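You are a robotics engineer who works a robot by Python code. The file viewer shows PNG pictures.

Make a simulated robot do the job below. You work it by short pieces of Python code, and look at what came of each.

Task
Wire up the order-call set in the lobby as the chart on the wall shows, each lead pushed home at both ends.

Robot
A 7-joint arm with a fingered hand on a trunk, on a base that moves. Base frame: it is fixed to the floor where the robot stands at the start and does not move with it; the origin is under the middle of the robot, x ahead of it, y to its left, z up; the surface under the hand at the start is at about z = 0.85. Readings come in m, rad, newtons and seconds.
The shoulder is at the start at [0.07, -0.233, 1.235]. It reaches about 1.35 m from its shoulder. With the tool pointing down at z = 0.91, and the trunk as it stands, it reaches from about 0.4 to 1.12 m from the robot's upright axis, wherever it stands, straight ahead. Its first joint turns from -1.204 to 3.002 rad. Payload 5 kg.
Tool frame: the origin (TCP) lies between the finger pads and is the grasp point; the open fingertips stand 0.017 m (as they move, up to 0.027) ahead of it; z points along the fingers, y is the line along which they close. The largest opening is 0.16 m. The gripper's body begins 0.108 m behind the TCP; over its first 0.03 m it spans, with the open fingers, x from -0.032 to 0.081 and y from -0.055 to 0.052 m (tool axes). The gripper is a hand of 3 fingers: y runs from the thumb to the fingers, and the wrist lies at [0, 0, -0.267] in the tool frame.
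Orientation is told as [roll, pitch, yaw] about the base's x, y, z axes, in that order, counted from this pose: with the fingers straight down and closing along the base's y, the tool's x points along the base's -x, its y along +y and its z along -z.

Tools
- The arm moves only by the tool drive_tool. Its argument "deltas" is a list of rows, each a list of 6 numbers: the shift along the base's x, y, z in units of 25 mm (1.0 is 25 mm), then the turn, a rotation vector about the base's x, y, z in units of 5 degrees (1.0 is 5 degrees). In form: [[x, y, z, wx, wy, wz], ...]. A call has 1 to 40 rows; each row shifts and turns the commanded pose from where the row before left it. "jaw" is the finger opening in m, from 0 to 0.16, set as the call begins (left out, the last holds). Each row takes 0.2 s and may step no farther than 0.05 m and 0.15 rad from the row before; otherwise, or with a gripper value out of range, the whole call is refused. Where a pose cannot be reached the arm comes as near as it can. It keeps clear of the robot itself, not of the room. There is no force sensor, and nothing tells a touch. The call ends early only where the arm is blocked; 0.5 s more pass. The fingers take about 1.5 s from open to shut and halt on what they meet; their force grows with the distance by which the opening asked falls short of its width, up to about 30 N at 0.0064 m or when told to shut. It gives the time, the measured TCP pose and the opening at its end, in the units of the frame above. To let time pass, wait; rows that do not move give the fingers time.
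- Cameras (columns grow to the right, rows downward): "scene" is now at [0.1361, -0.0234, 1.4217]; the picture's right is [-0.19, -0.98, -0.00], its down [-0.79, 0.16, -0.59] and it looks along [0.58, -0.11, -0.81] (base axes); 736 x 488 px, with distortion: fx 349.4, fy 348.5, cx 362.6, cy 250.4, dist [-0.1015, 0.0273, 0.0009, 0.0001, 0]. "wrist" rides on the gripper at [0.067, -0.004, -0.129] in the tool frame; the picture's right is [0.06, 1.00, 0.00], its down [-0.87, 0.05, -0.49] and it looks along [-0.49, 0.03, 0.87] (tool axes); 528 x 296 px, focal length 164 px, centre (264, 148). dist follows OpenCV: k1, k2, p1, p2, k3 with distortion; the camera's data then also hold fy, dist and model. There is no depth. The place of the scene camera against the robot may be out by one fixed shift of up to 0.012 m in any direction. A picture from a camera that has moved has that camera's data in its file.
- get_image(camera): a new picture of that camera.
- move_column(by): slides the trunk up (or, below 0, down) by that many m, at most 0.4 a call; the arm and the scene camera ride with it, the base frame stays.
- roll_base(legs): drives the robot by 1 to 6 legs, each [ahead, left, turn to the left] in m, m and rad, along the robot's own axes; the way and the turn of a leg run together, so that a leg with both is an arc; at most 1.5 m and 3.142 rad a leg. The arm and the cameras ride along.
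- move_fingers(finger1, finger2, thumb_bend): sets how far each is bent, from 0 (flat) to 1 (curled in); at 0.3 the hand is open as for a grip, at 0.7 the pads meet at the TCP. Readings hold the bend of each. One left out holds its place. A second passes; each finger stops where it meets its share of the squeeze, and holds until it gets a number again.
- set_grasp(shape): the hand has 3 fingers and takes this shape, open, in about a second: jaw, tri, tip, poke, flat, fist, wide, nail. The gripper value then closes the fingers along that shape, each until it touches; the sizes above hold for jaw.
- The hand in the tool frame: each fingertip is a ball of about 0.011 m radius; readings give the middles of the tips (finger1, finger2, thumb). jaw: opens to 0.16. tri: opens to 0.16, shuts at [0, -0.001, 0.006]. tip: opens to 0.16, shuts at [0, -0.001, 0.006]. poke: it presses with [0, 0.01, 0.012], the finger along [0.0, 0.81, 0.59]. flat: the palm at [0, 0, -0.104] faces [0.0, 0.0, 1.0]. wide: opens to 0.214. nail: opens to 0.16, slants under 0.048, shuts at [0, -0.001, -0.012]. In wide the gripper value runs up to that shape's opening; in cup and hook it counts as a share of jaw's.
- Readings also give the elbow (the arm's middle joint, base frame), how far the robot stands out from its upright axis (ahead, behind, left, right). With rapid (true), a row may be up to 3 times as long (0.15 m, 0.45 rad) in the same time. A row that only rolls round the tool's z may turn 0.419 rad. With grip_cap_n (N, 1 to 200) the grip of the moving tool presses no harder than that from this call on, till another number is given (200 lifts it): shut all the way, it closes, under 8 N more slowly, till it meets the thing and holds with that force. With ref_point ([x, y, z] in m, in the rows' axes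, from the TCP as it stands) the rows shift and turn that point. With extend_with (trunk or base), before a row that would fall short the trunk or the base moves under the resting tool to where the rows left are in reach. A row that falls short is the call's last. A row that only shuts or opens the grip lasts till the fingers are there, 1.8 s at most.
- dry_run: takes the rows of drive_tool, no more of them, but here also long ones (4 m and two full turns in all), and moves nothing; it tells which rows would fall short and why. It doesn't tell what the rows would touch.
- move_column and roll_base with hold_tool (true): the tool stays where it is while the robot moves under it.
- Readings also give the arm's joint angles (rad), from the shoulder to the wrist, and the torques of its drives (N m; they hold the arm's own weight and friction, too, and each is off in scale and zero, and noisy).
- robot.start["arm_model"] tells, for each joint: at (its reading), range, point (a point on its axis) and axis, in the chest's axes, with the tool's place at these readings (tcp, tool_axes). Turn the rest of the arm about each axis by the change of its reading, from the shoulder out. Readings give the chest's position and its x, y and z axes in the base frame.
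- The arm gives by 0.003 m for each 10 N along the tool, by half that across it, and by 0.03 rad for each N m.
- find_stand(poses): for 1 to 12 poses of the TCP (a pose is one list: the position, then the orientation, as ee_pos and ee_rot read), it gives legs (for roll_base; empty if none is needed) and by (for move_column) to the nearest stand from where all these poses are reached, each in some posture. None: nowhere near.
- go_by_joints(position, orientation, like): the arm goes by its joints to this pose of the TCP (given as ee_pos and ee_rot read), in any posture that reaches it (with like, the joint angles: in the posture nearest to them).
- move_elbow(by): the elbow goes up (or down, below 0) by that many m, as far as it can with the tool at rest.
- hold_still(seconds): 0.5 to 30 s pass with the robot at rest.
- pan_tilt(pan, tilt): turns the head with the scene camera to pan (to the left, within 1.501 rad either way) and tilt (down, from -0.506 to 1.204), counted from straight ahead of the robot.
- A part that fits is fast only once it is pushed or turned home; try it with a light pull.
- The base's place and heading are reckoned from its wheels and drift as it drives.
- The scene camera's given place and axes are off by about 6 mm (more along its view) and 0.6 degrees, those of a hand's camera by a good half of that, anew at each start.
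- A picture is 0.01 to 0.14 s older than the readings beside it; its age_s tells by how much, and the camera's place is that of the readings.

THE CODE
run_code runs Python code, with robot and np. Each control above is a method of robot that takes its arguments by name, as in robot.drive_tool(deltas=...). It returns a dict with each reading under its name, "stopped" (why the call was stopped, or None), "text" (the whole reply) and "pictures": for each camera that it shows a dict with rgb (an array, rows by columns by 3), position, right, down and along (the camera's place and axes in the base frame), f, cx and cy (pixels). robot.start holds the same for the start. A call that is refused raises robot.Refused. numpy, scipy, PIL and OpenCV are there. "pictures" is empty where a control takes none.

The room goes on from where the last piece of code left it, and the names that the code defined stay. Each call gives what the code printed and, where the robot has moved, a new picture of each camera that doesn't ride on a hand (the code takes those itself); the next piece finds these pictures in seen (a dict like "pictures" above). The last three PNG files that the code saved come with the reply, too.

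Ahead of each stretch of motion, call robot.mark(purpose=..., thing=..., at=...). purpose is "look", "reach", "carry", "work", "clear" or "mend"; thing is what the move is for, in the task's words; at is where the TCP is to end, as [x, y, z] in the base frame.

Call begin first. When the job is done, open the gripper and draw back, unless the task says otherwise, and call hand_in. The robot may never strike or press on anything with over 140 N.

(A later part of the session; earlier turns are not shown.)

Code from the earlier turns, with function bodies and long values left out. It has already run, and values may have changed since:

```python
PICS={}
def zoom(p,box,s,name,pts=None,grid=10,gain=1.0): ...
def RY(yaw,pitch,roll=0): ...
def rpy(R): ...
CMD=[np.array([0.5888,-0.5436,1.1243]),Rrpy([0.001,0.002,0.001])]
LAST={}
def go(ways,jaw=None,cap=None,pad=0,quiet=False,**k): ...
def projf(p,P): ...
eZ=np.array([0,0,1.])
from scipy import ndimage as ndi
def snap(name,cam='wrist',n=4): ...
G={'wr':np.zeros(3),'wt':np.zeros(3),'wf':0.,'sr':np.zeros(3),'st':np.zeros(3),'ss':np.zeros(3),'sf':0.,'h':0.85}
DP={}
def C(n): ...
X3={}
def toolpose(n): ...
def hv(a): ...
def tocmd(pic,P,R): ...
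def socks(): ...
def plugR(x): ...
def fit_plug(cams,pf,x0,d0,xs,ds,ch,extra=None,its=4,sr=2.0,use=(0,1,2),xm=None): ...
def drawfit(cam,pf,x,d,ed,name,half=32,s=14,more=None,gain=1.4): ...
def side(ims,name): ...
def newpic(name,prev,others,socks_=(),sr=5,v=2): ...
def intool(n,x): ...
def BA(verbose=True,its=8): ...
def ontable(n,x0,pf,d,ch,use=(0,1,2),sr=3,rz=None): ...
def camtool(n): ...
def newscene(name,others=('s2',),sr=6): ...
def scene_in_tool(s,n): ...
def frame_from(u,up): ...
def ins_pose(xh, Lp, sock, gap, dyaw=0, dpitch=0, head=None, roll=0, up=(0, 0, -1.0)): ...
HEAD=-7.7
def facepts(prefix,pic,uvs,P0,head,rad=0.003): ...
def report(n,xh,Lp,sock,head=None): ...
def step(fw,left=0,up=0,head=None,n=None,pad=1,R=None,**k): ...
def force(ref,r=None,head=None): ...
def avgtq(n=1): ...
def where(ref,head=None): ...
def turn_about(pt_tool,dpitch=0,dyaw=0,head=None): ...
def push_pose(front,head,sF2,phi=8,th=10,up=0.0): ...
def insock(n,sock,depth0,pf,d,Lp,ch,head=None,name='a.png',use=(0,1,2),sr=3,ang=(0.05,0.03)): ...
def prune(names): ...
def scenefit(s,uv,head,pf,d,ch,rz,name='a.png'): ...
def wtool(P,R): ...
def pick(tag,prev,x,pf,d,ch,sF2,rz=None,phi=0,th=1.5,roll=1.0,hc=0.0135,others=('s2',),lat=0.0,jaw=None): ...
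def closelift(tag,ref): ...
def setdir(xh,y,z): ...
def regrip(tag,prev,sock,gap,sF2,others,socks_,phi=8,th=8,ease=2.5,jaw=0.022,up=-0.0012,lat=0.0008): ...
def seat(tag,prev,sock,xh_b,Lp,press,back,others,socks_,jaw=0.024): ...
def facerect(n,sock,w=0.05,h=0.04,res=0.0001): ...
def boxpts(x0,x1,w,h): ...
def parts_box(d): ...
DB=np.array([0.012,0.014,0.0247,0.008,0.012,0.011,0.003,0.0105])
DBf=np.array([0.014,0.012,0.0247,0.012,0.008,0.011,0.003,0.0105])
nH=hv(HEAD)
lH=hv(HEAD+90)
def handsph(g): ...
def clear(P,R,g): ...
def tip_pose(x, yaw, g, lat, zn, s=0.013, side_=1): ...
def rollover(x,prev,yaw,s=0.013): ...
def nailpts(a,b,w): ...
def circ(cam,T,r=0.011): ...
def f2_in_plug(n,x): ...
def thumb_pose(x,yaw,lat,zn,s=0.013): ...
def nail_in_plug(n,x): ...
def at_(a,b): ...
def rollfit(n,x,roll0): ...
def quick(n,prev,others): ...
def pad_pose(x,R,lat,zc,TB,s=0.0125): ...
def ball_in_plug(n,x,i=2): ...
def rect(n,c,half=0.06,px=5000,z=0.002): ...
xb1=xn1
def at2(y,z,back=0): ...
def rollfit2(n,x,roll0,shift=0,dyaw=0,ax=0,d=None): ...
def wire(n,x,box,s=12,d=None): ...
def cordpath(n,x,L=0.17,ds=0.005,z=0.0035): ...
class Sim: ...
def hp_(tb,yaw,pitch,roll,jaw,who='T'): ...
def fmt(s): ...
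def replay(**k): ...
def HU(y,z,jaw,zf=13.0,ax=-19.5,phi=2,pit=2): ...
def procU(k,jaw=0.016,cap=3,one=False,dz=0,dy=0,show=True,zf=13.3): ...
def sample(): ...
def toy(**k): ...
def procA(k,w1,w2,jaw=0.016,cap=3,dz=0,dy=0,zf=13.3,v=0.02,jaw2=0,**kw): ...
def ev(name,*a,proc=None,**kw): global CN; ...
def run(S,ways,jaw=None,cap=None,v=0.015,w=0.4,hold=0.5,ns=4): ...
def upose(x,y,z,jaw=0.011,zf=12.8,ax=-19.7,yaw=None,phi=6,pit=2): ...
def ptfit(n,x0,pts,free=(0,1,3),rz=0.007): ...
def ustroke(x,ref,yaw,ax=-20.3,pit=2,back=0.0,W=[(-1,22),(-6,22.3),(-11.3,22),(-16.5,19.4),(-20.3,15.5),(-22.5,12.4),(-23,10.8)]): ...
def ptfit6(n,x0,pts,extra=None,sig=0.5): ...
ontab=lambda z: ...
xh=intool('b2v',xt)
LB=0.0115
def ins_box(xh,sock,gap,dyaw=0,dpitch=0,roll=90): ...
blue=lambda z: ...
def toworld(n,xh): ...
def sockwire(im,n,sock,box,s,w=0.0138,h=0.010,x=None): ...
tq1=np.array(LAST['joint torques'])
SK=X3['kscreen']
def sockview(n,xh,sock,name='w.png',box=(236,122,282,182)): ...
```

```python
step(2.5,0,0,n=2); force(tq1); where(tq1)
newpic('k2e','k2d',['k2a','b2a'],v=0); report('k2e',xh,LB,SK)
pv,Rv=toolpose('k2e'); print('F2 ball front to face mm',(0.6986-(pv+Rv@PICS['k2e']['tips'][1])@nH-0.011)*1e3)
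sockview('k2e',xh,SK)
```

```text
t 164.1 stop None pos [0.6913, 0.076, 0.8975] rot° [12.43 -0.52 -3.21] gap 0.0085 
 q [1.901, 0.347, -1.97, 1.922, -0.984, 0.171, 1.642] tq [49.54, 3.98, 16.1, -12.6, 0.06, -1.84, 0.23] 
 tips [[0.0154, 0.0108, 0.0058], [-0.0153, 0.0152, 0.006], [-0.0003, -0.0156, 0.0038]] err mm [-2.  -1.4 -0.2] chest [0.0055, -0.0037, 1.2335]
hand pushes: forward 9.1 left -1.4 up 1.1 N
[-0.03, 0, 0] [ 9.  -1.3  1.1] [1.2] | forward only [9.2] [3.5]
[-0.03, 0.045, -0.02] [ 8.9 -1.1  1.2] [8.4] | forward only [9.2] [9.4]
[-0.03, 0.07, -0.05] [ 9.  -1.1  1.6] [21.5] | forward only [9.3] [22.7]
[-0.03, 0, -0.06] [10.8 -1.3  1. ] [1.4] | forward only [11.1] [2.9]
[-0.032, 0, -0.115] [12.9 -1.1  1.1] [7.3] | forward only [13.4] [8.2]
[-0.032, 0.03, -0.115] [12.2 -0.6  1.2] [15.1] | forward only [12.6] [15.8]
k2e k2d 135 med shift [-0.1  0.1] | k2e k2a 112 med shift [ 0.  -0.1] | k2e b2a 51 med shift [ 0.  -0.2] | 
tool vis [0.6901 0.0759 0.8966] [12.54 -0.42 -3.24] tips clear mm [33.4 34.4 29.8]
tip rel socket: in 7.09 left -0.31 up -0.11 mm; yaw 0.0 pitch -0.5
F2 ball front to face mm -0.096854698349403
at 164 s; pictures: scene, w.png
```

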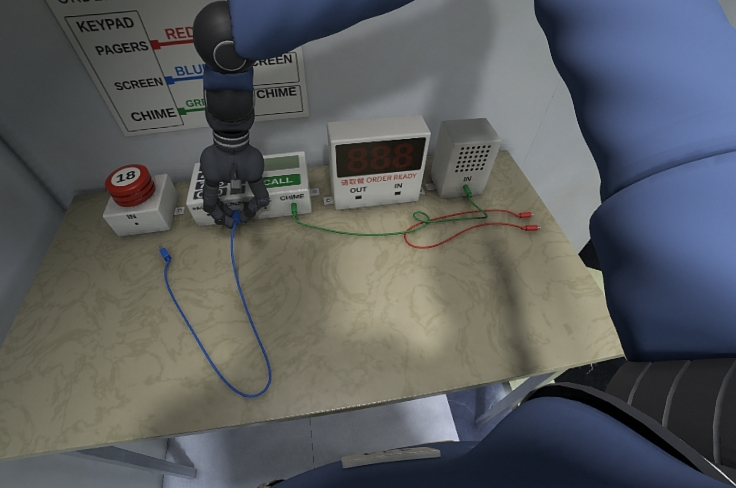

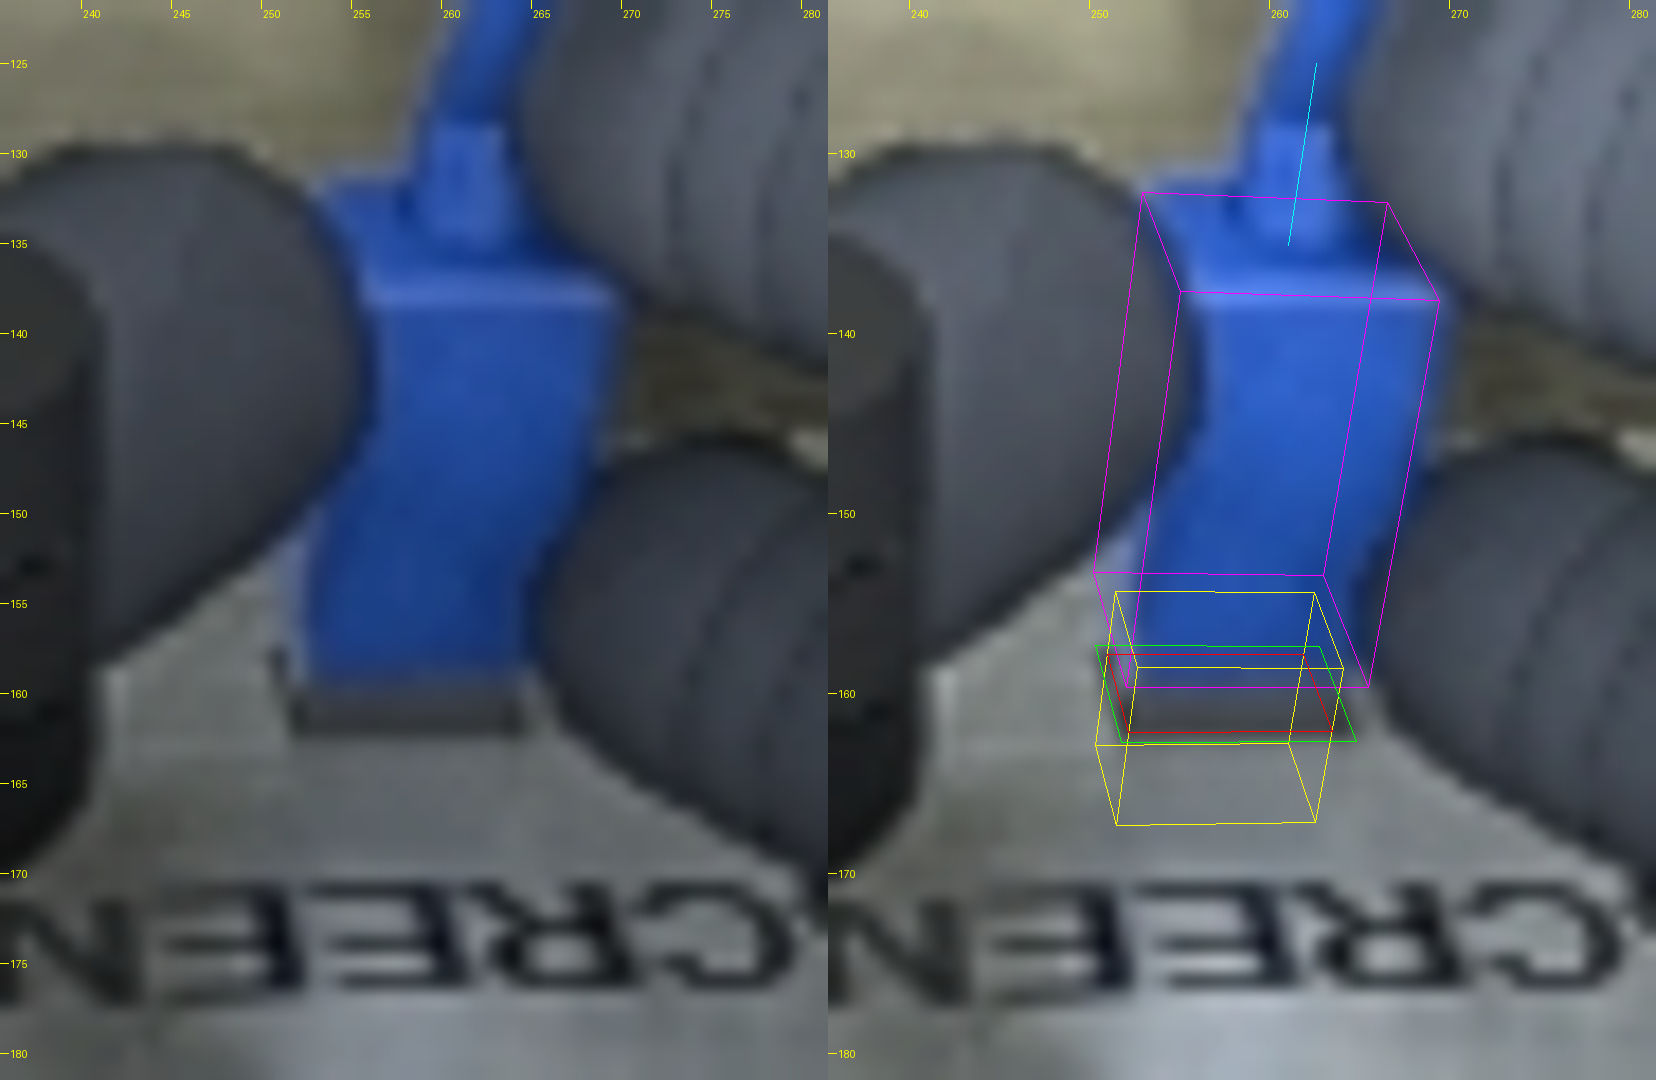

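```python
def push_pose_tip(front,head,sF2,phi=10,th=5,up=0.0005,lat=0.0):
    R=RY(head+phi,th,0); F2=np.array([-0.015,0.016,0.006]); TH=np.array([0,-0.017,0.005])
    mid=(F2+TH)/2; d=(R@(F2-mid))@hv(head)
    P=np.array(front)-(sF2+d)*hv(head)-R@mid+lat*hv(head+90)+up*eZ
    return P,R
P,R=push_pose_tip(SK-0.0047*nH,HEAD,0.013); Pc,Rc=tocmd('k2e',P,R); Pc=P+np.array([0.0003,0.0008,0.0003])
robot.mark(purpose='reach',thing='blue plug (hold further back)',at=Pc.tolist())
go([(CMD[0]-0.0025*nH,CMD[1])],nmin=1,quiet=True)
go([(CMD[0],CMD[1])],jaw=0.021,nmin=2,quiet=True)
snap('k2f0',n=1)
go([(CMD[0]-0.003*nH,CMD[1]),(Pc,Rc)],v=0.005,w=0.07,pad=1,ease=False)
newpic('k2f','k2e',['k2a','b2a'],v=0)
xs_=insock('k2f',SK,0.0068,parts_box,DBf,LB,0,name=None,use=(0,2),sr=2.5,ang=(0.08,0.05))
side([zoom(PICS['k2f0'],(225,110,295,182),12,None,gain=1.8),wire('k2f',xs_,(225,110,295,182),12,d=DBf)],'w.png'); del PICS['k2f0']
```

```text
t 168.0 stop None pos [0.6846, 0.0772, 0.8908] rot° [ 0.   -5.33  2.52] gap 0.0227 
 q [1.957, 0.19, -2.023, 1.908, -1.108, 0.14, 1.641] tq [46.68, 2.31, 16.23, -8.03, -0.05, 0.47, 0.34] 
 tips [[0.0151, 0.021, 0.0057], [-0.0155, 0.021, 0.0057], [0.001, -0.0221, 0.0055]] err mm [-0.7 -0.3  0.5] chest [0.0058, -0.0029, 1.2356]
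k2f k2e 78 med shift [ 1.2 -2.3] | k2f k2a 75 med shift [ 1.3 -2.3] | k2f b2a 25 med shift [ 1.2 -2.3] | 
tool vis [0.6842 0.0763 0.8896] [-0.03 -5.25  2.45] tips clear mm [22.8 25.6 24.3]
body front from face 4.93 mm (±0.52), yaw -0.7 pitch -0.3 tips in plug frame [[-44.1, 15.6, -2.4], [-14.2, 21.4, 0.5], [-22.2, -24.0, -0.8]]
at 168 s; pictures: scene, w.png
```

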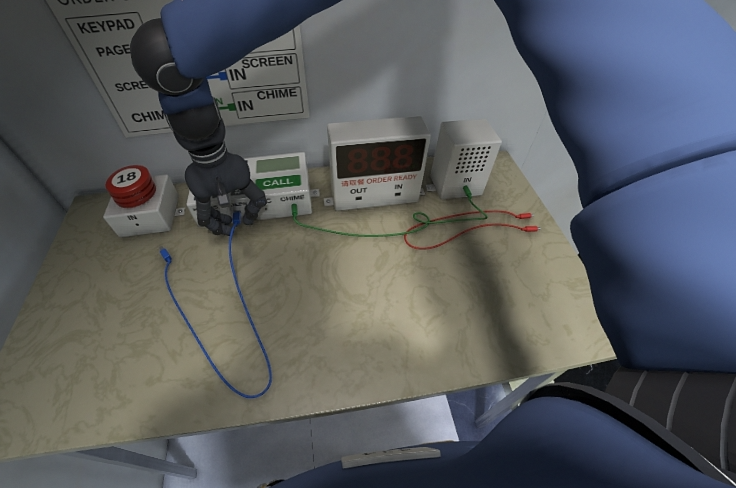

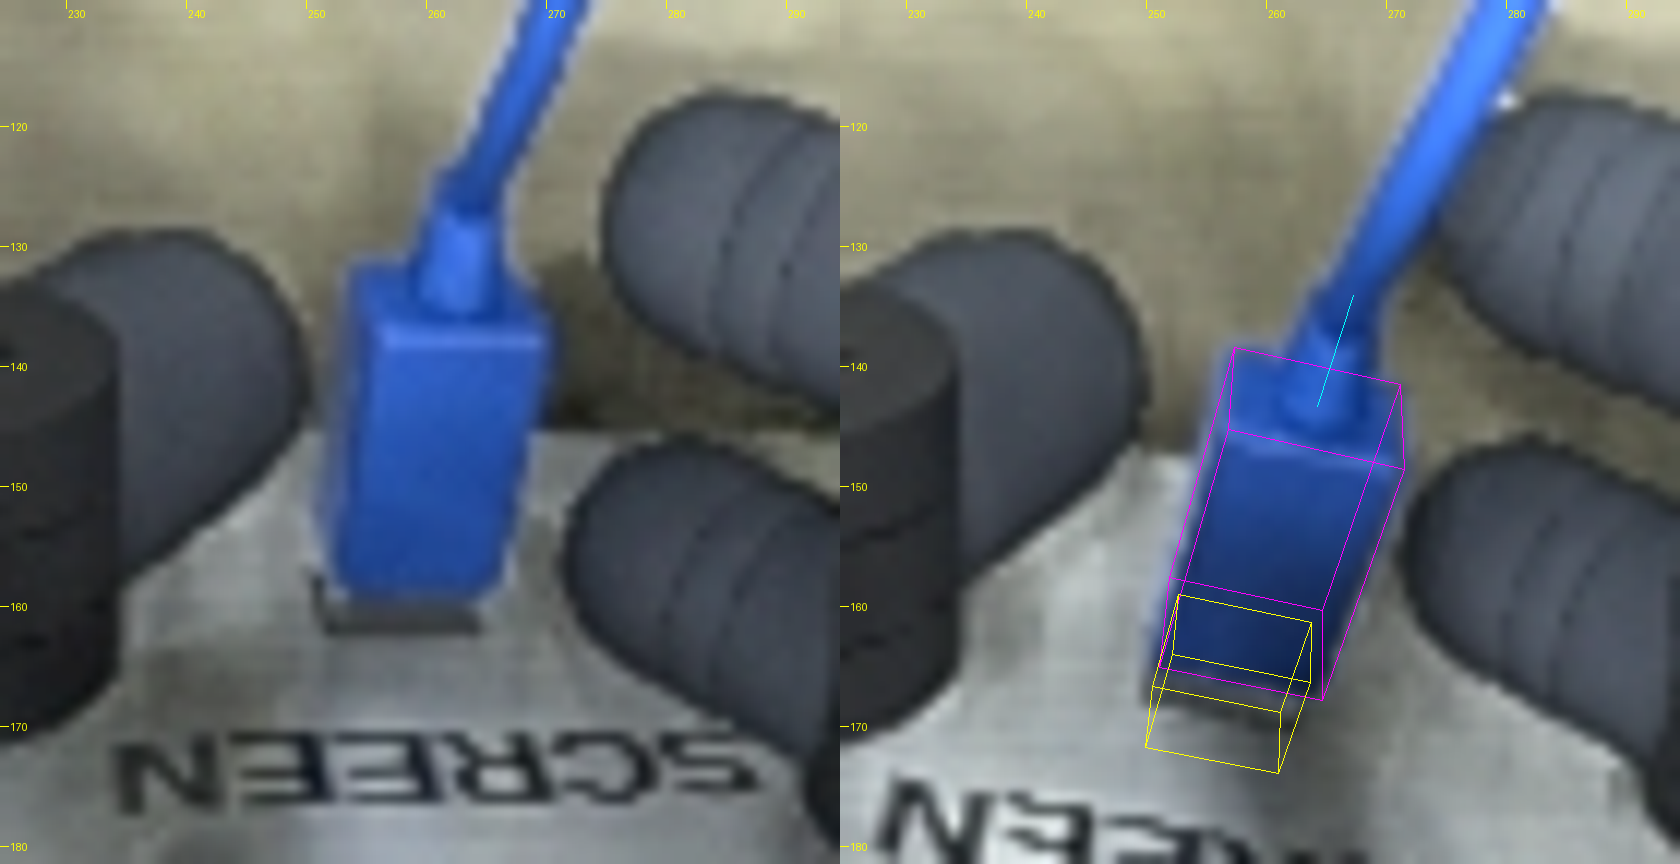

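```python
go([(CMD[0]+0.0019*lH+0.001*nH+[0,0,0.001],CMD[1])],nmin=2,quiet=True)
go([(CMD[0],CMD[1])],jaw=0.0,cap=30,nmin=3,quiet=True); tq1=np.array(LAST['joint torques'])
newpic('k2g','k2f',['k2a'],v=0); xs_=insock('k2g',SK,0.0066,parts_box,DBf,LB,0,name=None,use=(0,2),sr=2.5,ang=(0.03,0.02)); xh2=intool('k2g',xs_)
robot.mark(purpose='work',thing='blue plug into keypad SCREEN',at=(CMD[0]+0.005*nH).tolist())
step(8,0,0,n=4); force(tq1)
newpic('k2h','k2g',['k2a'],v=0); report('k2h',xh2,LB,SK)
xs2=insock('k2h',SK,0.0112,parts_box,DBf,LB,0,name=None,use=(0,2),sr=2.5,ang=(0.03,0.02))
side([wire('k2g',xs_,(225,110,295,182),12,d=DBf),zoom(PICS['k2h'],(225,110,295,182),12,None,gain=2.2)],'w.png')
```

```text
k2g k2f 88 med shift [0.7 1.6] | k2g k2a 71 med shift [1.  1.5] | 
tool vis [0.6849 0.0781 0.89  ] [-0.02 -5.29  2.45] tips clear mm [23.2 25.8 26.5]
body front from face 2.73 mm (±0.51), yaw -2.1 pitch -0.2 tips in plug frame [[-44.9, 8.6, -2.0], [-15.6, 16.2, 0.7], [-24.0, -14.8, 1.3]]
t 171.7 stop None pos [0.6902, 0.0787, 0.8924] rot° [-0.17 -5.21  2.58] gap 0.0079 
 q [1.953, 0.19, -2.025, 1.888, -1.108, 0.148, 1.623] tq [51.99, 6.3, 14.18, -14.58, -0.77, -2.88, 0.14] 
 tips [[0.0154, 0.0128, 0.0057], [-0.015, 0.014, 0.0059], [-0.0001, -0.0144, 0.0039]] err mm [-4.3  0.5  1.1] chest [0.0051, -0.003, 1.2349]
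hand pushes: forward 11.5 left 0.7 up -0.2 N
k2h k2g 87 med shift [-0.3 -0.7] | k2h k2a 70 med shift [-0.4 -0.7] | 
tool vis [0.6897 0.0773 0.8897] [ 0.06 -5.05  2.55] tips clear mm [23.  25.5 26.2]
tip rel socket: in 13.58 left -0.37 up -0.41 mm; yaw -2.0 pitch -0.5
body front from face 0.48 mm (±0.48), yaw -3.7 pitch -0.3 tips in plug frame [[-42.6, 7.5, -2.2], [-13.5, 15.9, 0.4], [-21.2, -15.3, 1.0]]
at 172 s; pictures: scene, w.png
```

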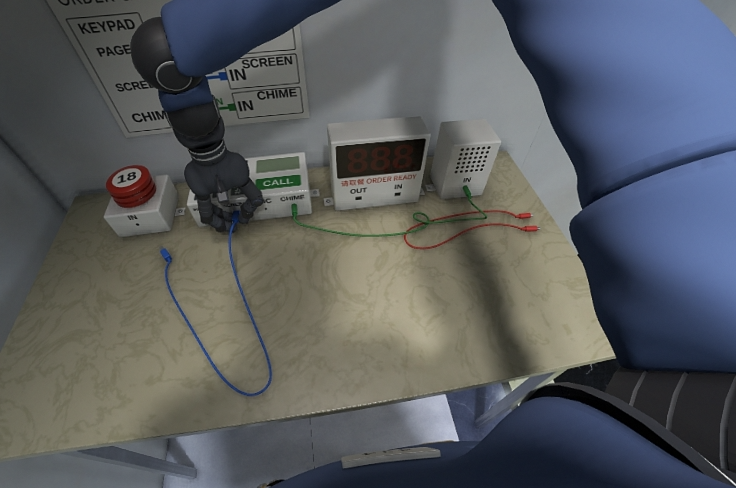

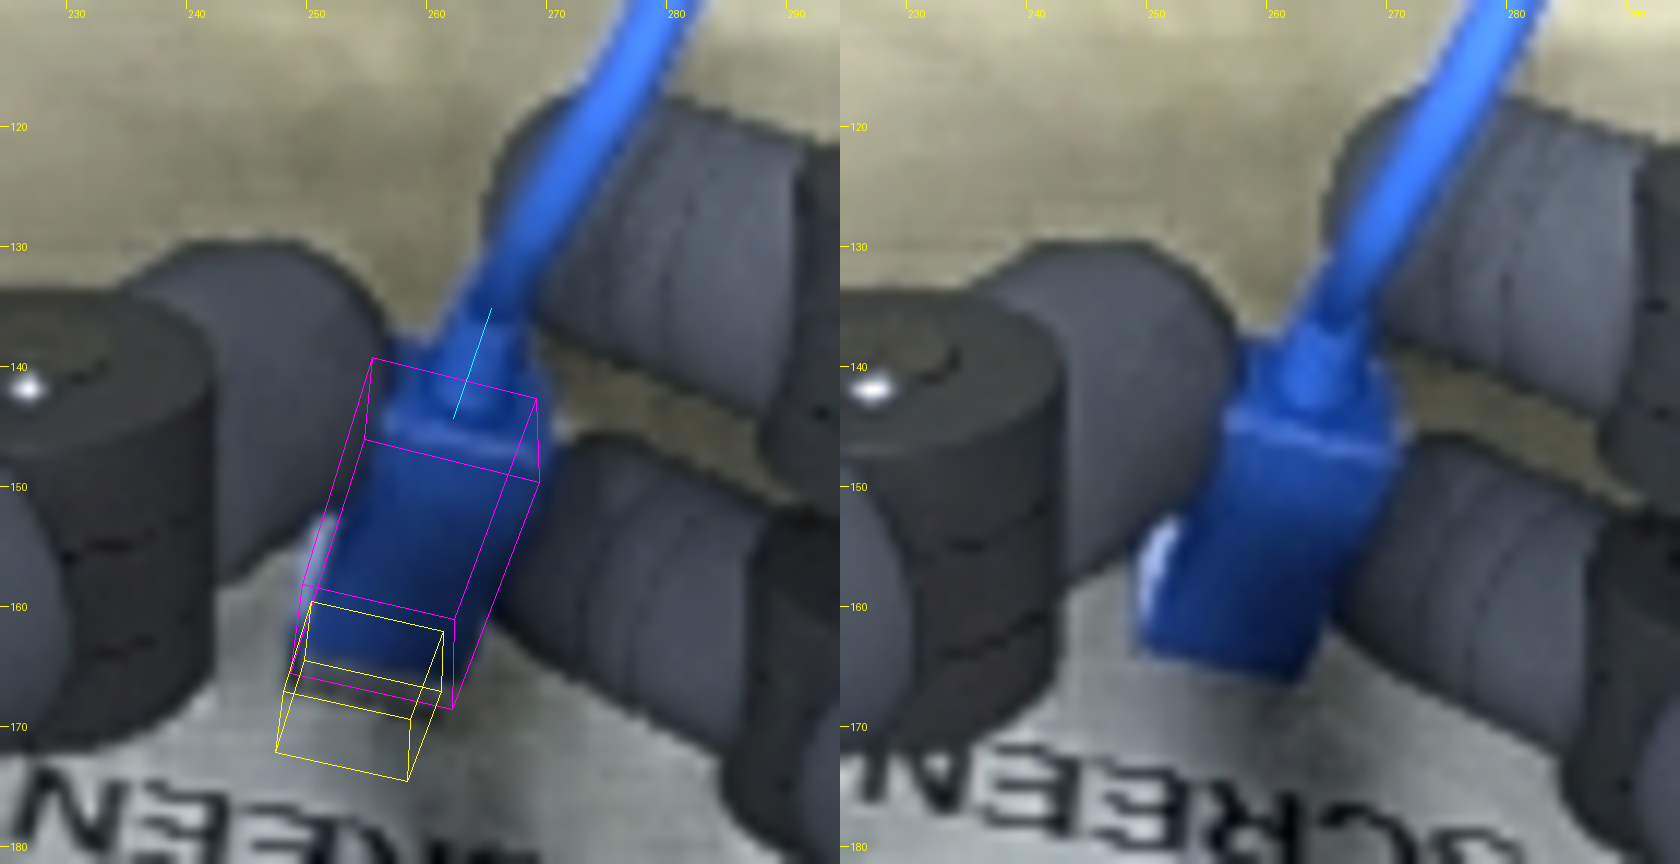

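```python
xh2=intool('k2h',xs2)
seat('k2i','k2h',SK,xh2,LB,3.0,8.8,['k2a'],())
side([zoom(PICS[k],(235,125,285,182),12,None,gain=2.2) for k in['k2h','k2ip','k2iq']],'w.png')
```

```text
hand pushes: forward 17.5 left 2.6 up 2.1 N
k2ip k2h 90 med shift [-0.1  0.1] | k2ip k2a 67 med shift [0.2 0. ] | 
tool vis [0.6906 0.0767 0.8894] [ 0.04 -5.02  2.68] tips clear mm [22.8 25.2 25.9]
tip rel socket: in 12.05 left -1.03 up -0.40 mm; yaw -3.5 pitch -0.3
hand pushes: forward -7.3 left 0.3 up 2.4 N
k2iq k2h 87 med shift [-1.   0.2] | k2iq k2a 65 med shift [-1.   0.3] | 
tool vis [0.6897 0.077  0.8899] [ 0.09 -5.15  2.18] tips clear mm [23.6 25.8 26.4]
tip rel socket: in 11.04 left -1.13 up 0.19 mm; yaw -4.0 pitch -0.2
at 173 s; pictures: scene, w.png
```

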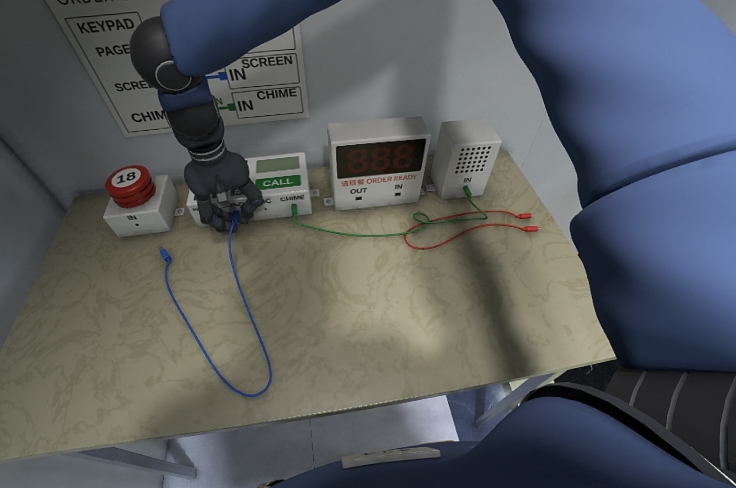

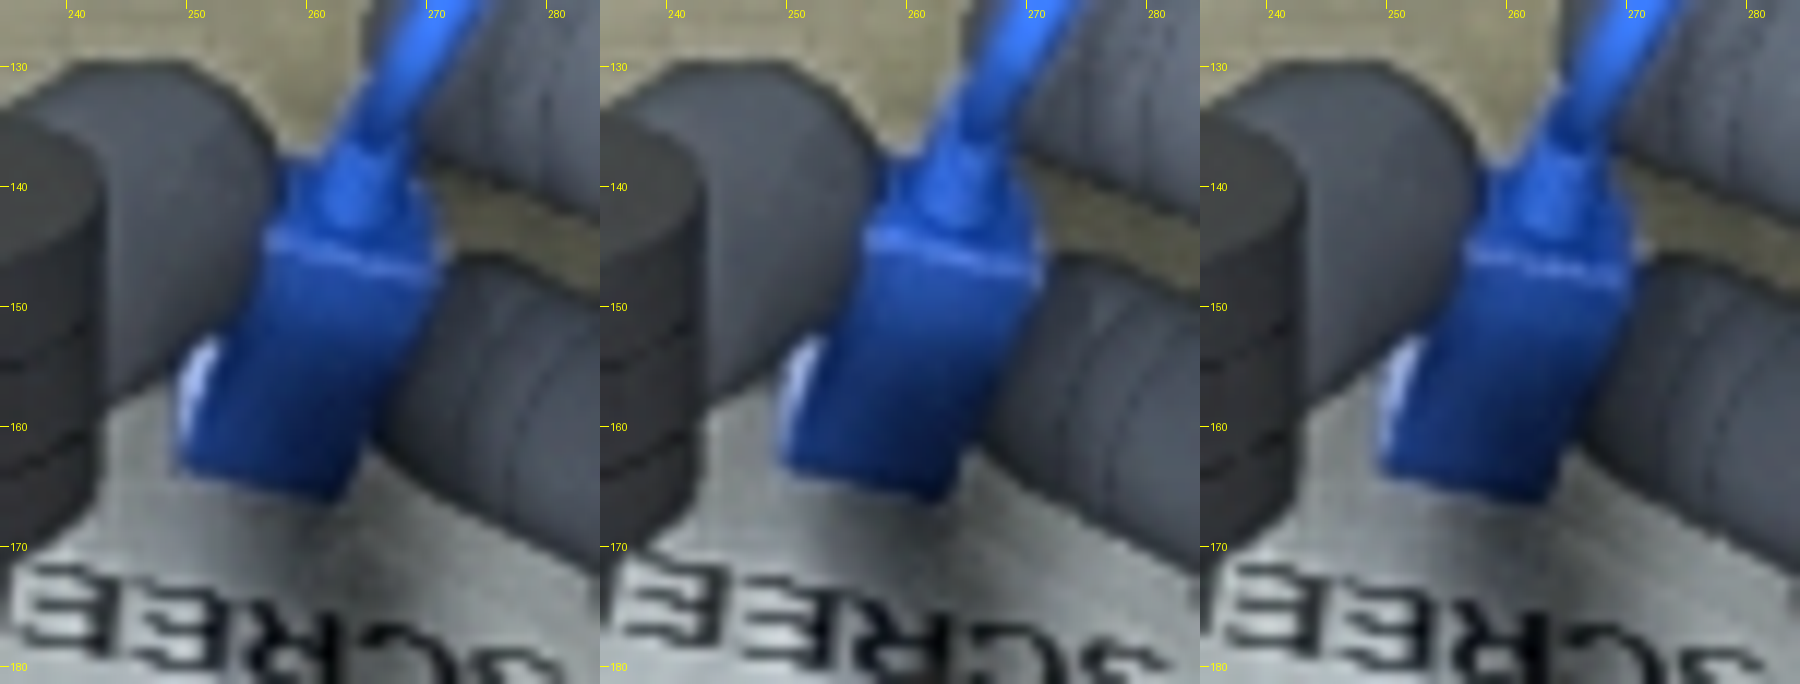

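```python
def frontgap(n,sock,hw=0.0045,top=0.006,ch=None,show=False):
    # where the body's top front edge lies along the socket's axis
    rgb=PICS[n]['rgb'].astype(np.float32); bl=rgb[...,2]-rgb[...,0] if ch is None else ch(rgb); out=[]
    ts=np.arange(-0.012,0.006,0.0001)
    prof=np.mean([ndi.map_coordinates(bl,np.array(projf(C(n),sock+l*lH+top*eZ+ts[:,None]*nH))[::-1],order=1) for l in np.linspace(-hw,hw,7)],0)
    g=np.gradient(ndi.gaussian_filter1d(prof,5)); i=np.argmin(g); w=np.clip(-g[max(0,i-15):i+16],0,None)**2
    return -(ts[max(0,i-15):i+16]@w/w.sum())*1e3
for k in['k2c','k2d','k2e','k2f','k2g','k2h','k2ip','k2iq']: print(k,round(frontgap(k,SK),2))
```

```text
k2c 9.53
k2d 6.24
k2e 4.88
k2f 4.99
k2g 5.29
k2h 1.01
k2ip 0.58
k2iq 0.5
at 173 s; pictures: none, as the robot has not moved
```

```python
for k,s_ in[('k1p','kchime'),('k1q','kchime'),('k1r','kchime'),('c1o','chime')]: print(k,round(frontgap(k,X3[s_],hw=0.001,ch=lambda r:r[...,1]-r[...,0]),2))
step(11.5,0.6,0,n=3,quiet=True); force(tq1)
newpic('k2j','k2ip',['k2a'],v=0); print('gap',frontgap('k2j',SK))
robot.mark(purpose='clear',thing='blue plug in keypad SCREEN',at=(CMD[0]-0.008*nH).tolist())
step(-8.0,0,0,n=2,pad=0,quiet=True); force(tq1)
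go([(CMD[0],CMD[1])],jaw=0.024,nmin=2)
newpic('k2k','k2j',['k2a'],v=0); print('gap',frontgap('k2k',SK))
side([zoom(PICS[k],(235,125,285,182),12,None,gain=2.2) for k in['k2j','k2k']],'w.png')
```

```text
k1p 0.72
k1q 0.41
k1r 0.49
c1o 0.66
hand pushes: forward 22.9 left 3.7 up -2.4 N
k2j k2ip 87 med shift [-1.2  0.3] | k2j k2a 65 med shift [-1.4  0.3] | 
tool vis [0.6909 0.0774 0.8896] [ 0.08 -4.7   2.41] tips clear mm [22.3 25.3 25.2]
gap 0.49787007350308327
hand pushes: forward 4.7 left 1.2 up 1.6 N
t 176.7 stop None pos [0.6915, 0.0776, 0.892] rot° [-0.11 -5.27  2.23] gap 0.025 
 q [1.957, 0.188, -2.025, 1.888, -1.108, 0.152, 1.63] tq [47.32, 2.95, 15.44, -7.9, 0.09, 0.35, 0.24] 
 tips [[0.0152, 0.0231, 0.0065], [-0.0147, 0.0227, 0.0059], [-0.0001, -0.0246, 0.0044]] err mm [-0.8 -1.5  0.7] chest [0.0067, -0.002, 1.2358]
k2k k2j 87 med shift [-0.6 -0.3] | k2k k2a 66 med shift [-0.7 -0.3] | 
tool vis [0.6916 0.0773 0.8906] [ 0.08 -5.03  2.14] tips clear mm [23.1 26.3 26.5]
gap 0.5280107803436529
at 177 s; pictures: scene, w.png
```

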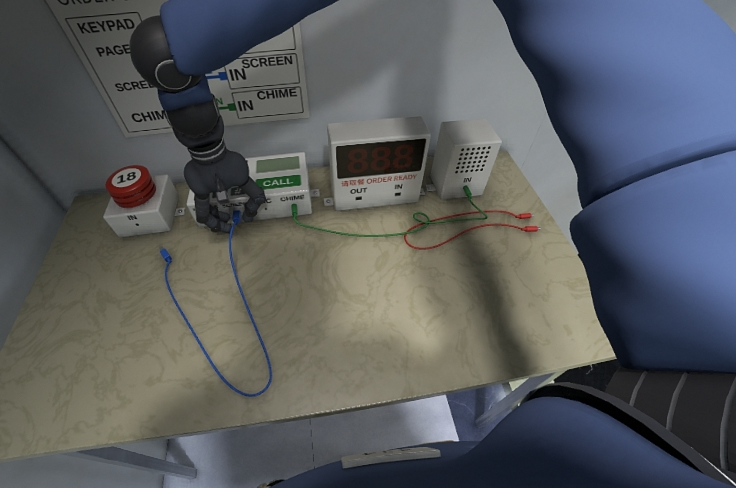

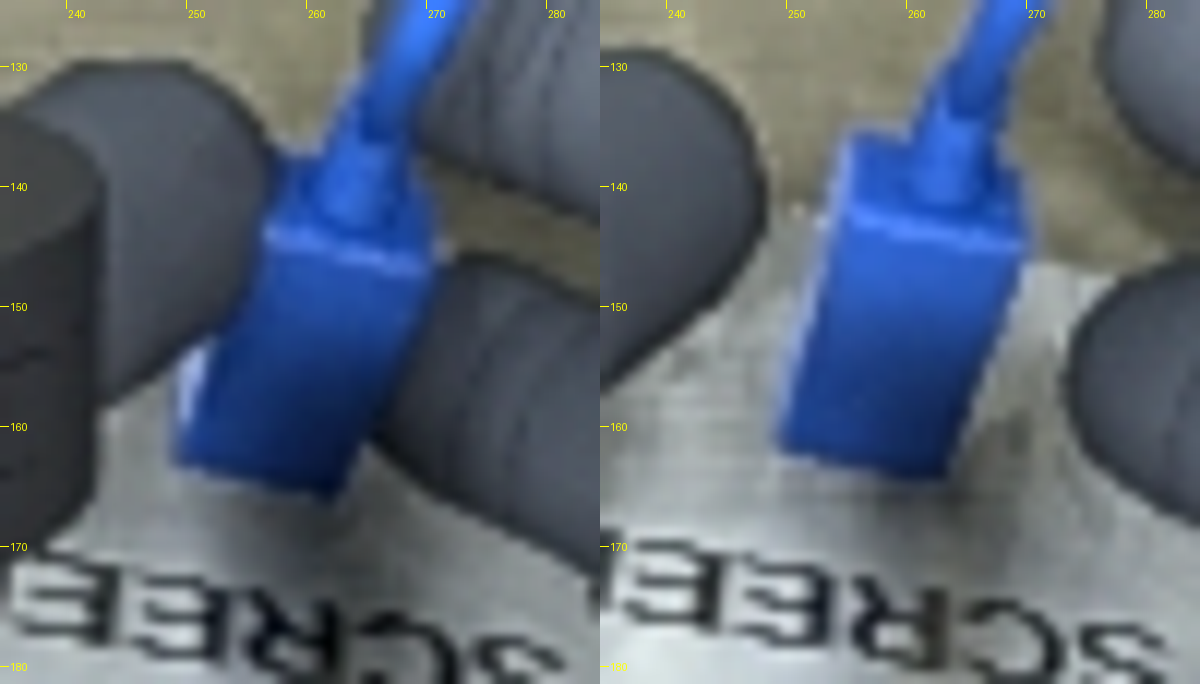

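```python
prune([k for k in PICS if k.startswith('b2') and k not in('b2a','b2l','b2s','b2t','b2v')]+['k2c','k2d','k2g','k2h','k2ip','k2iq','k2j','s18','g1c','g1d','g1e','g1f','g1g','g1h','g1i','g1j','g1k'])
newscene('s20'); BA(0)
for k in['c1h','c1i','c1j','c1k']:
    if k in DP:
        pv,Rv=toolpose(k); print(k,np.degrees(rpy(Rv)).round(1),'palm(-32,0,-115) %.1f  (-32,-30,-115) %.1f F2 %.1f'%tuple((0.6986-(pv+Rv@np.array(q))@nH)*1e3 for q in[(-0.032,0,-0.115),(-0.032,-0.03,-0.115),(-0.026,0.016,-0.012)]))
x_,_,ED,sd=fit_plug([C('s20')],parts_box,xb1,DB,[0.006]*3+[0.15,0.003,1e-4],[1e-5]*8,0,extra=lambda z:[(z[2]-G['h']-0.007)/0.0001],use=(0,2),sr=2.5,its=6); print(x_,np.degrees(x_[3]),xb1)
xb1s=x_; drawfit(C('s20'),parts_box,x_,DB,ED[0],'w2.png',half=25,s=16)
zoom(PICS['s20'],(130,180,560,410),4,'w.png',gain=1.3,grid=0)
```

```text
s20 s2 702 med shift [ 0.1 -0. ] | 
c1h [ 0.2 -9.9  0. ] palm(-32,0,-115) 16.8  (-32,-30,-115) 12.8 F2 7.3
c1i [ 0.2 -9.9 -0.1] palm(-32,0,-115) 17.8  (-32,-30,-115) 13.8 F2 8.2
c1j [  0.2 -10.   -0.1] palm(-32,0,-115) 15.2  (-32,-30,-115) 11.3 F2 5.6
c1k [  0.3 -10.   -0.1] palm(-32,0,-115) 10.7  (-32,-30,-115) 6.7 F2 0.9
[ 0.6761  0.2416  0.8561  0.4049 -0.0001 -0.0001] 23.19655597053642 [ 0.6752  0.2424  0.8554  0.4222 -0.0002 -0.0001]
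at 177 s; pictures: w2.png, w.png
```

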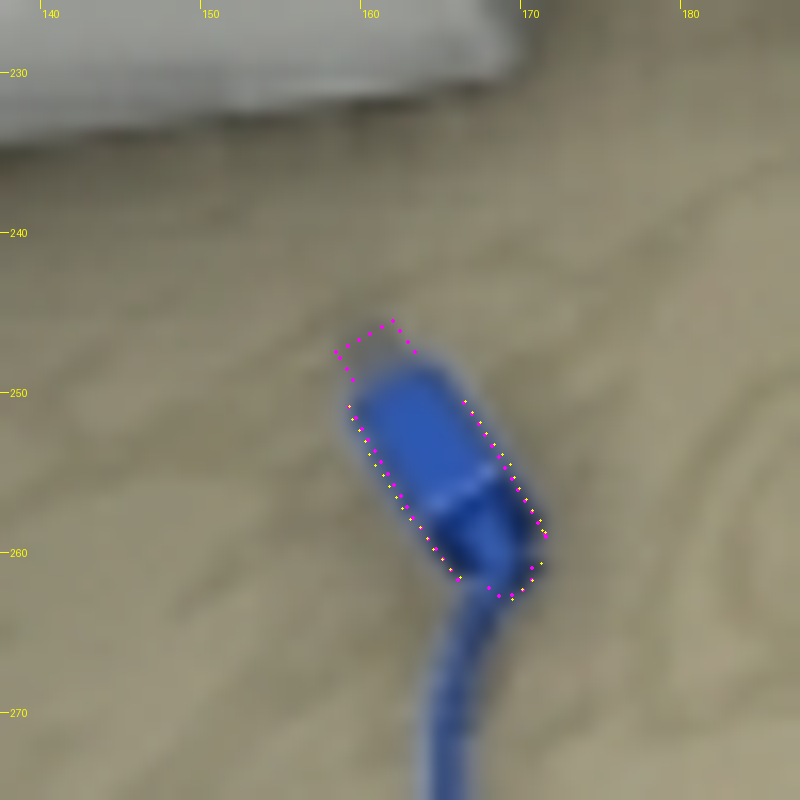

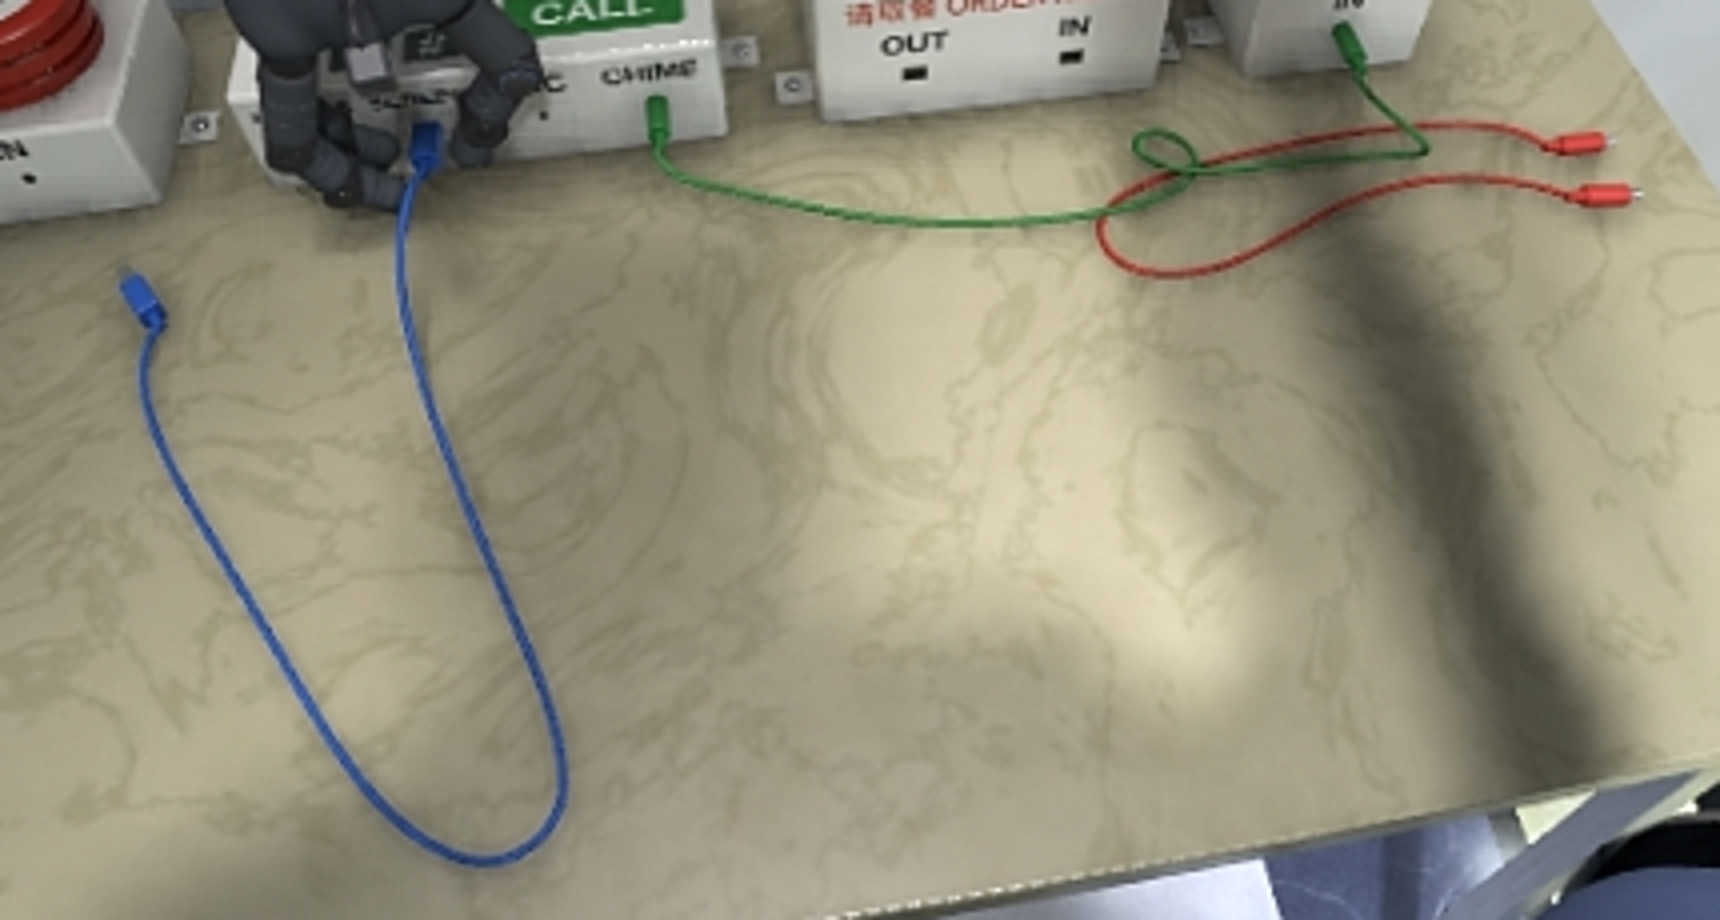

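```python
def upose(x,y,z,jaw=0.011,zf=12.8,ax=-19.7,yaw=None,phi=6,pit=2):
    hd_=np.degrees(x[3]); yaw=hd_+phi if yaw is None else yaw; D=(jaw+0.0225)*1e3
    ro=np.degrees(np.arcsin((zf-z+1-15*np.sin(np.radians(pit)))/D)); R=RY(yaw,pit,ro)
    T=x[:3]+ax/1e3*hv(hd_)+y/1e3*hv(hd_+90); T[2]=G['h']+z/1e3
    return T-R@np.array([0,-(jaw/2+0.0113),0.005]),R
xb1=np.array([0.6754,0.2422,G['h']+0.007,np.radians(23.7),0,0])
Ph,Rh=upose(xb1,-1,22,zf=14,ax=-21,phi=6,pit=2.8); Ph=Ph+[0,0,0.009]
Pe,Re=upose(xb1,-23,11,zf=13.5,ax=-21,phi=6,pit=2.8); print(clear(Ph,Rh,0.011),clear(Pe,Re,0.014))
Pc,Rc=tocmd('b2t',Ph,Rh)
Pa=CMD[0]+[0,0,0.032]+0.004*lH-0.006*nH
Pm=(Pa+Pc)/2-0.012*nH; Pm[2]=0.922; Rm=RY(18,4,-7)
ways=[(Pm,Rm),(Pc+[0,0,0.02]-0.012*lH,Rc),(Pc,Rc)]
robot.mark(purpose='clear',thing='blue plug in keypad SCREEN',at=Pa.tolist())
go([(CMD[0]+[0,0,0.008]+0.003*lH-0.003*nH,CMD[1]),(Pa,CMD[1])],v=0.012,ease=False,quiet=True)
robot.mark(purpose='reach',thing='second blue plug',at=Pc.tolist())
go(ways,jaw=0.011,v=0.03,w=0.09,smooth=1,pad=1)
newpic('b1a','b2t',['b2a','b2l'],v=0)
x_,ed=ontable('b1a',xb1,parts_box,DB,0,use=(0,2),rz=0.007,sr=2.5); print(((x_[:3]-xb1[:3])@plugR(xb1)*1e3).round(1))
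side([zoom(PICS['b1a'],(220,100,290,170),12,None,gain=2.0),wire('b1a',x_,(220,100,290,170),12)],'w.png')
```

```text
(np.float64(57.2), 'keypad', [0.0, -64.0, -56.0]) (np.float64(22.0), 'keypad', [0.0, -65.0, -56.0])
t 180.5 stop None pos [0.6481, 0.2512, 0.8832] rot° [-13.41  -2.92  29.79] gap 0.0112 
 q [2.0, -0.248, -2.039, 1.655, -1.194, 0.265, 1.332] tq [43.37, 12.06, 13.82, -8.77, -0.58, 0.32, 0.24] 
 tips [[0.0147, 0.016, 0.0058], [-0.0154, 0.0165, 0.0065], [-0.0001, -0.0166, 0.0054]] err mm [0.1 1.1 1.1] chest [0.0072, -0.0003, 1.2351]
b1a b2t 26 med shift [ 0.9 -0.2] | b1a b2a 52 med shift [ 0.5 -0.1] | b1a b2l 41 med shift [ 0.4 -0.2] | 
tool vis [0.6478 0.2489 0.8812] [-13.38  -2.9   29.6 ] tips clear mm [11.1 11.8 19.7]
plug [0.6766 0.242  0.856 ] 23.7 tips in plug frame mm [[-39.1, 30.6, 15.1], [-9.2, 34.0, 15.8], [-21.6, 0.7, 23.7]]
[ 1.  -0.7 -0. ]
at 181 s; pictures: scene, w.png
```

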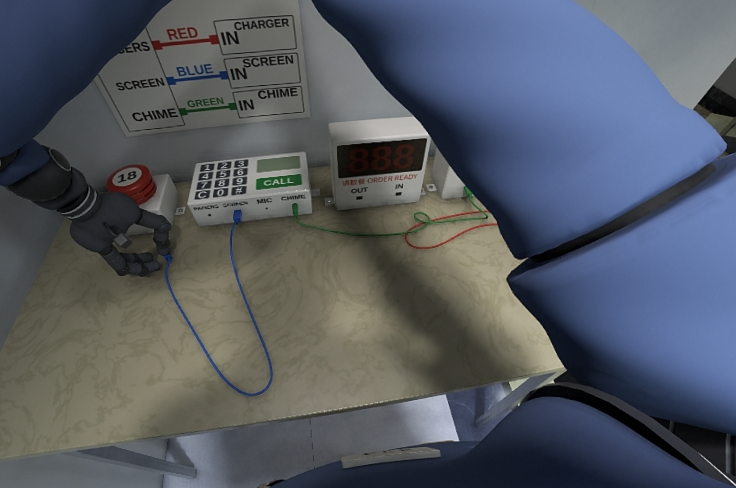

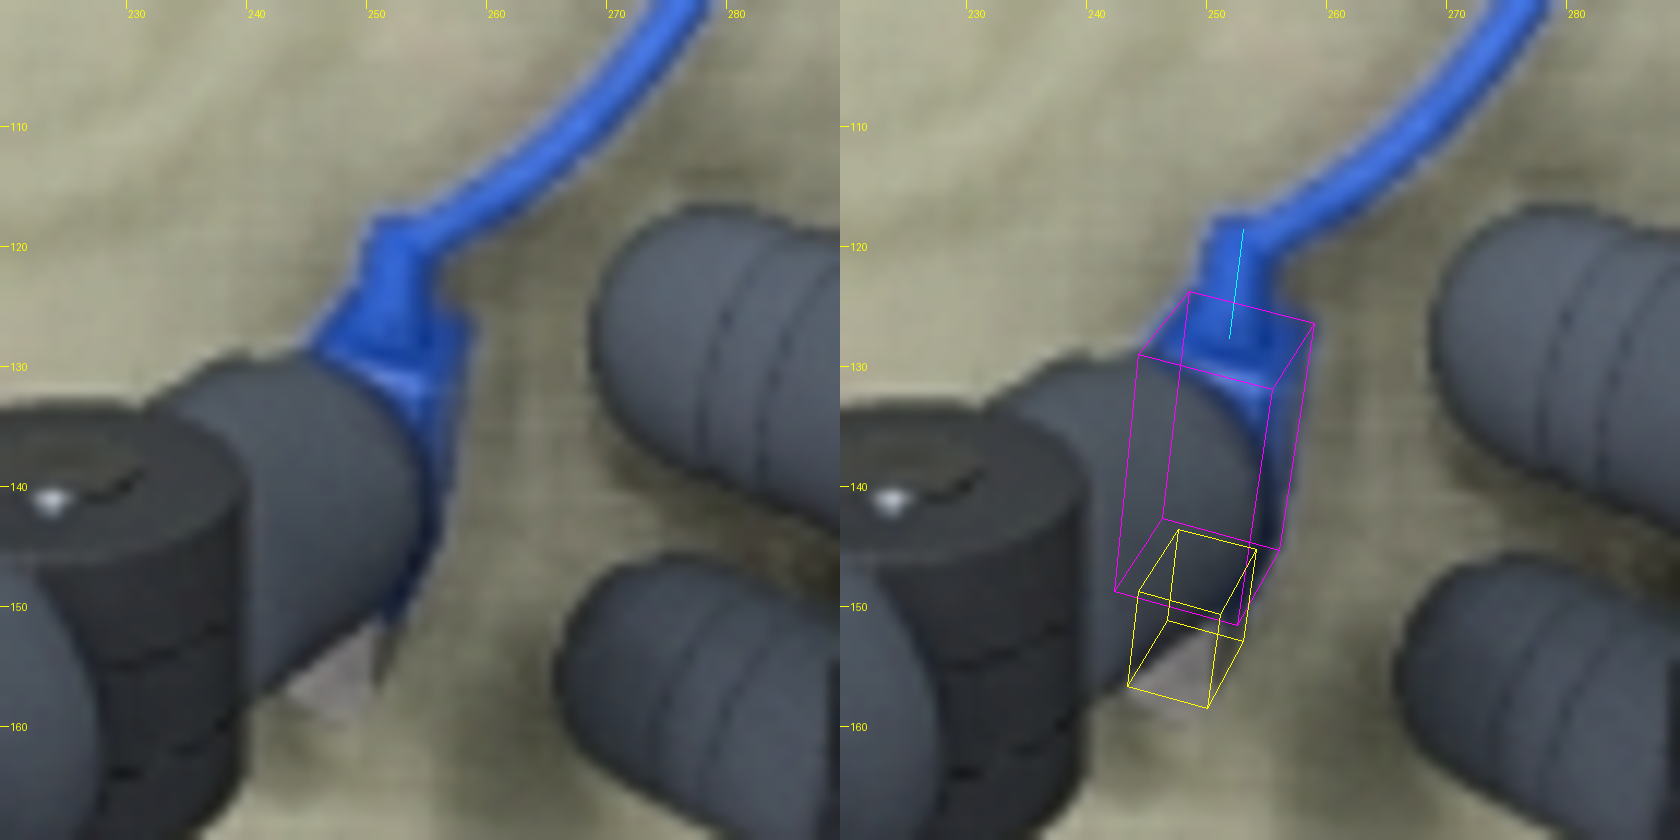

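```python
xb1=x_.copy()
W=[(-1,22,14),(-6,22.3,14),(-11.3,22,14),(-16.5,19.4,14),(-20.3,15.5,14),(-22.5,12.4,13.8),(-23,10.6,12.7)]
V=[upose(xb1,y,z,zf=zf,ax=-21.0,phi=6,pit=2.8) for y,z,zf in W]; V=[(V[0][0]+[0,0,0.0045],V[0][1])]+V
ways=[tocmd('b1a',P,R) for P,R in V]; tq0=np.array(LAST['joint torques'])
robot.mark(purpose='work',thing='second blue plug (roll it flat)',at=ways[-1][0].tolist())
go(ways,cap=3,v=0.003,w=0.045,ease=False)
snap('b1b',n=1); DP['b1b']=DP['b1a'].copy(); print(LAST['fingertips'])
zoom(PICS['b1b'],(225,100,305,180),11,'w.png',gain=2.0,grid=10)
```

```text
t 183.8 stop None pos [0.6579, 0.2276, 0.8692] rot° [ 3.95 -2.75 29.91] gap 0.0126 
 q [1.911, -0.014, -1.998, 1.735, -1.009, 0.243, 1.236] tq [44.8, 4.43, 14.21, -7.53, 0.49, 0.65, 0.21] 
 tips [[0.0147, 0.016, 0.0058], [-0.0149, 0.0173, 0.0064], [0.0007, -0.0169, 0.0038]] err mm [-0.6 -0.7  1.9] chest [0.006, -0.002, 1.2359]
[[0.0147, 0.016, 0.0058], [-0.0149, 0.0173, 0.0064], [0.0007, -0.0169, 0.0038]]
at 184 s; pictures: scene, w.png
```

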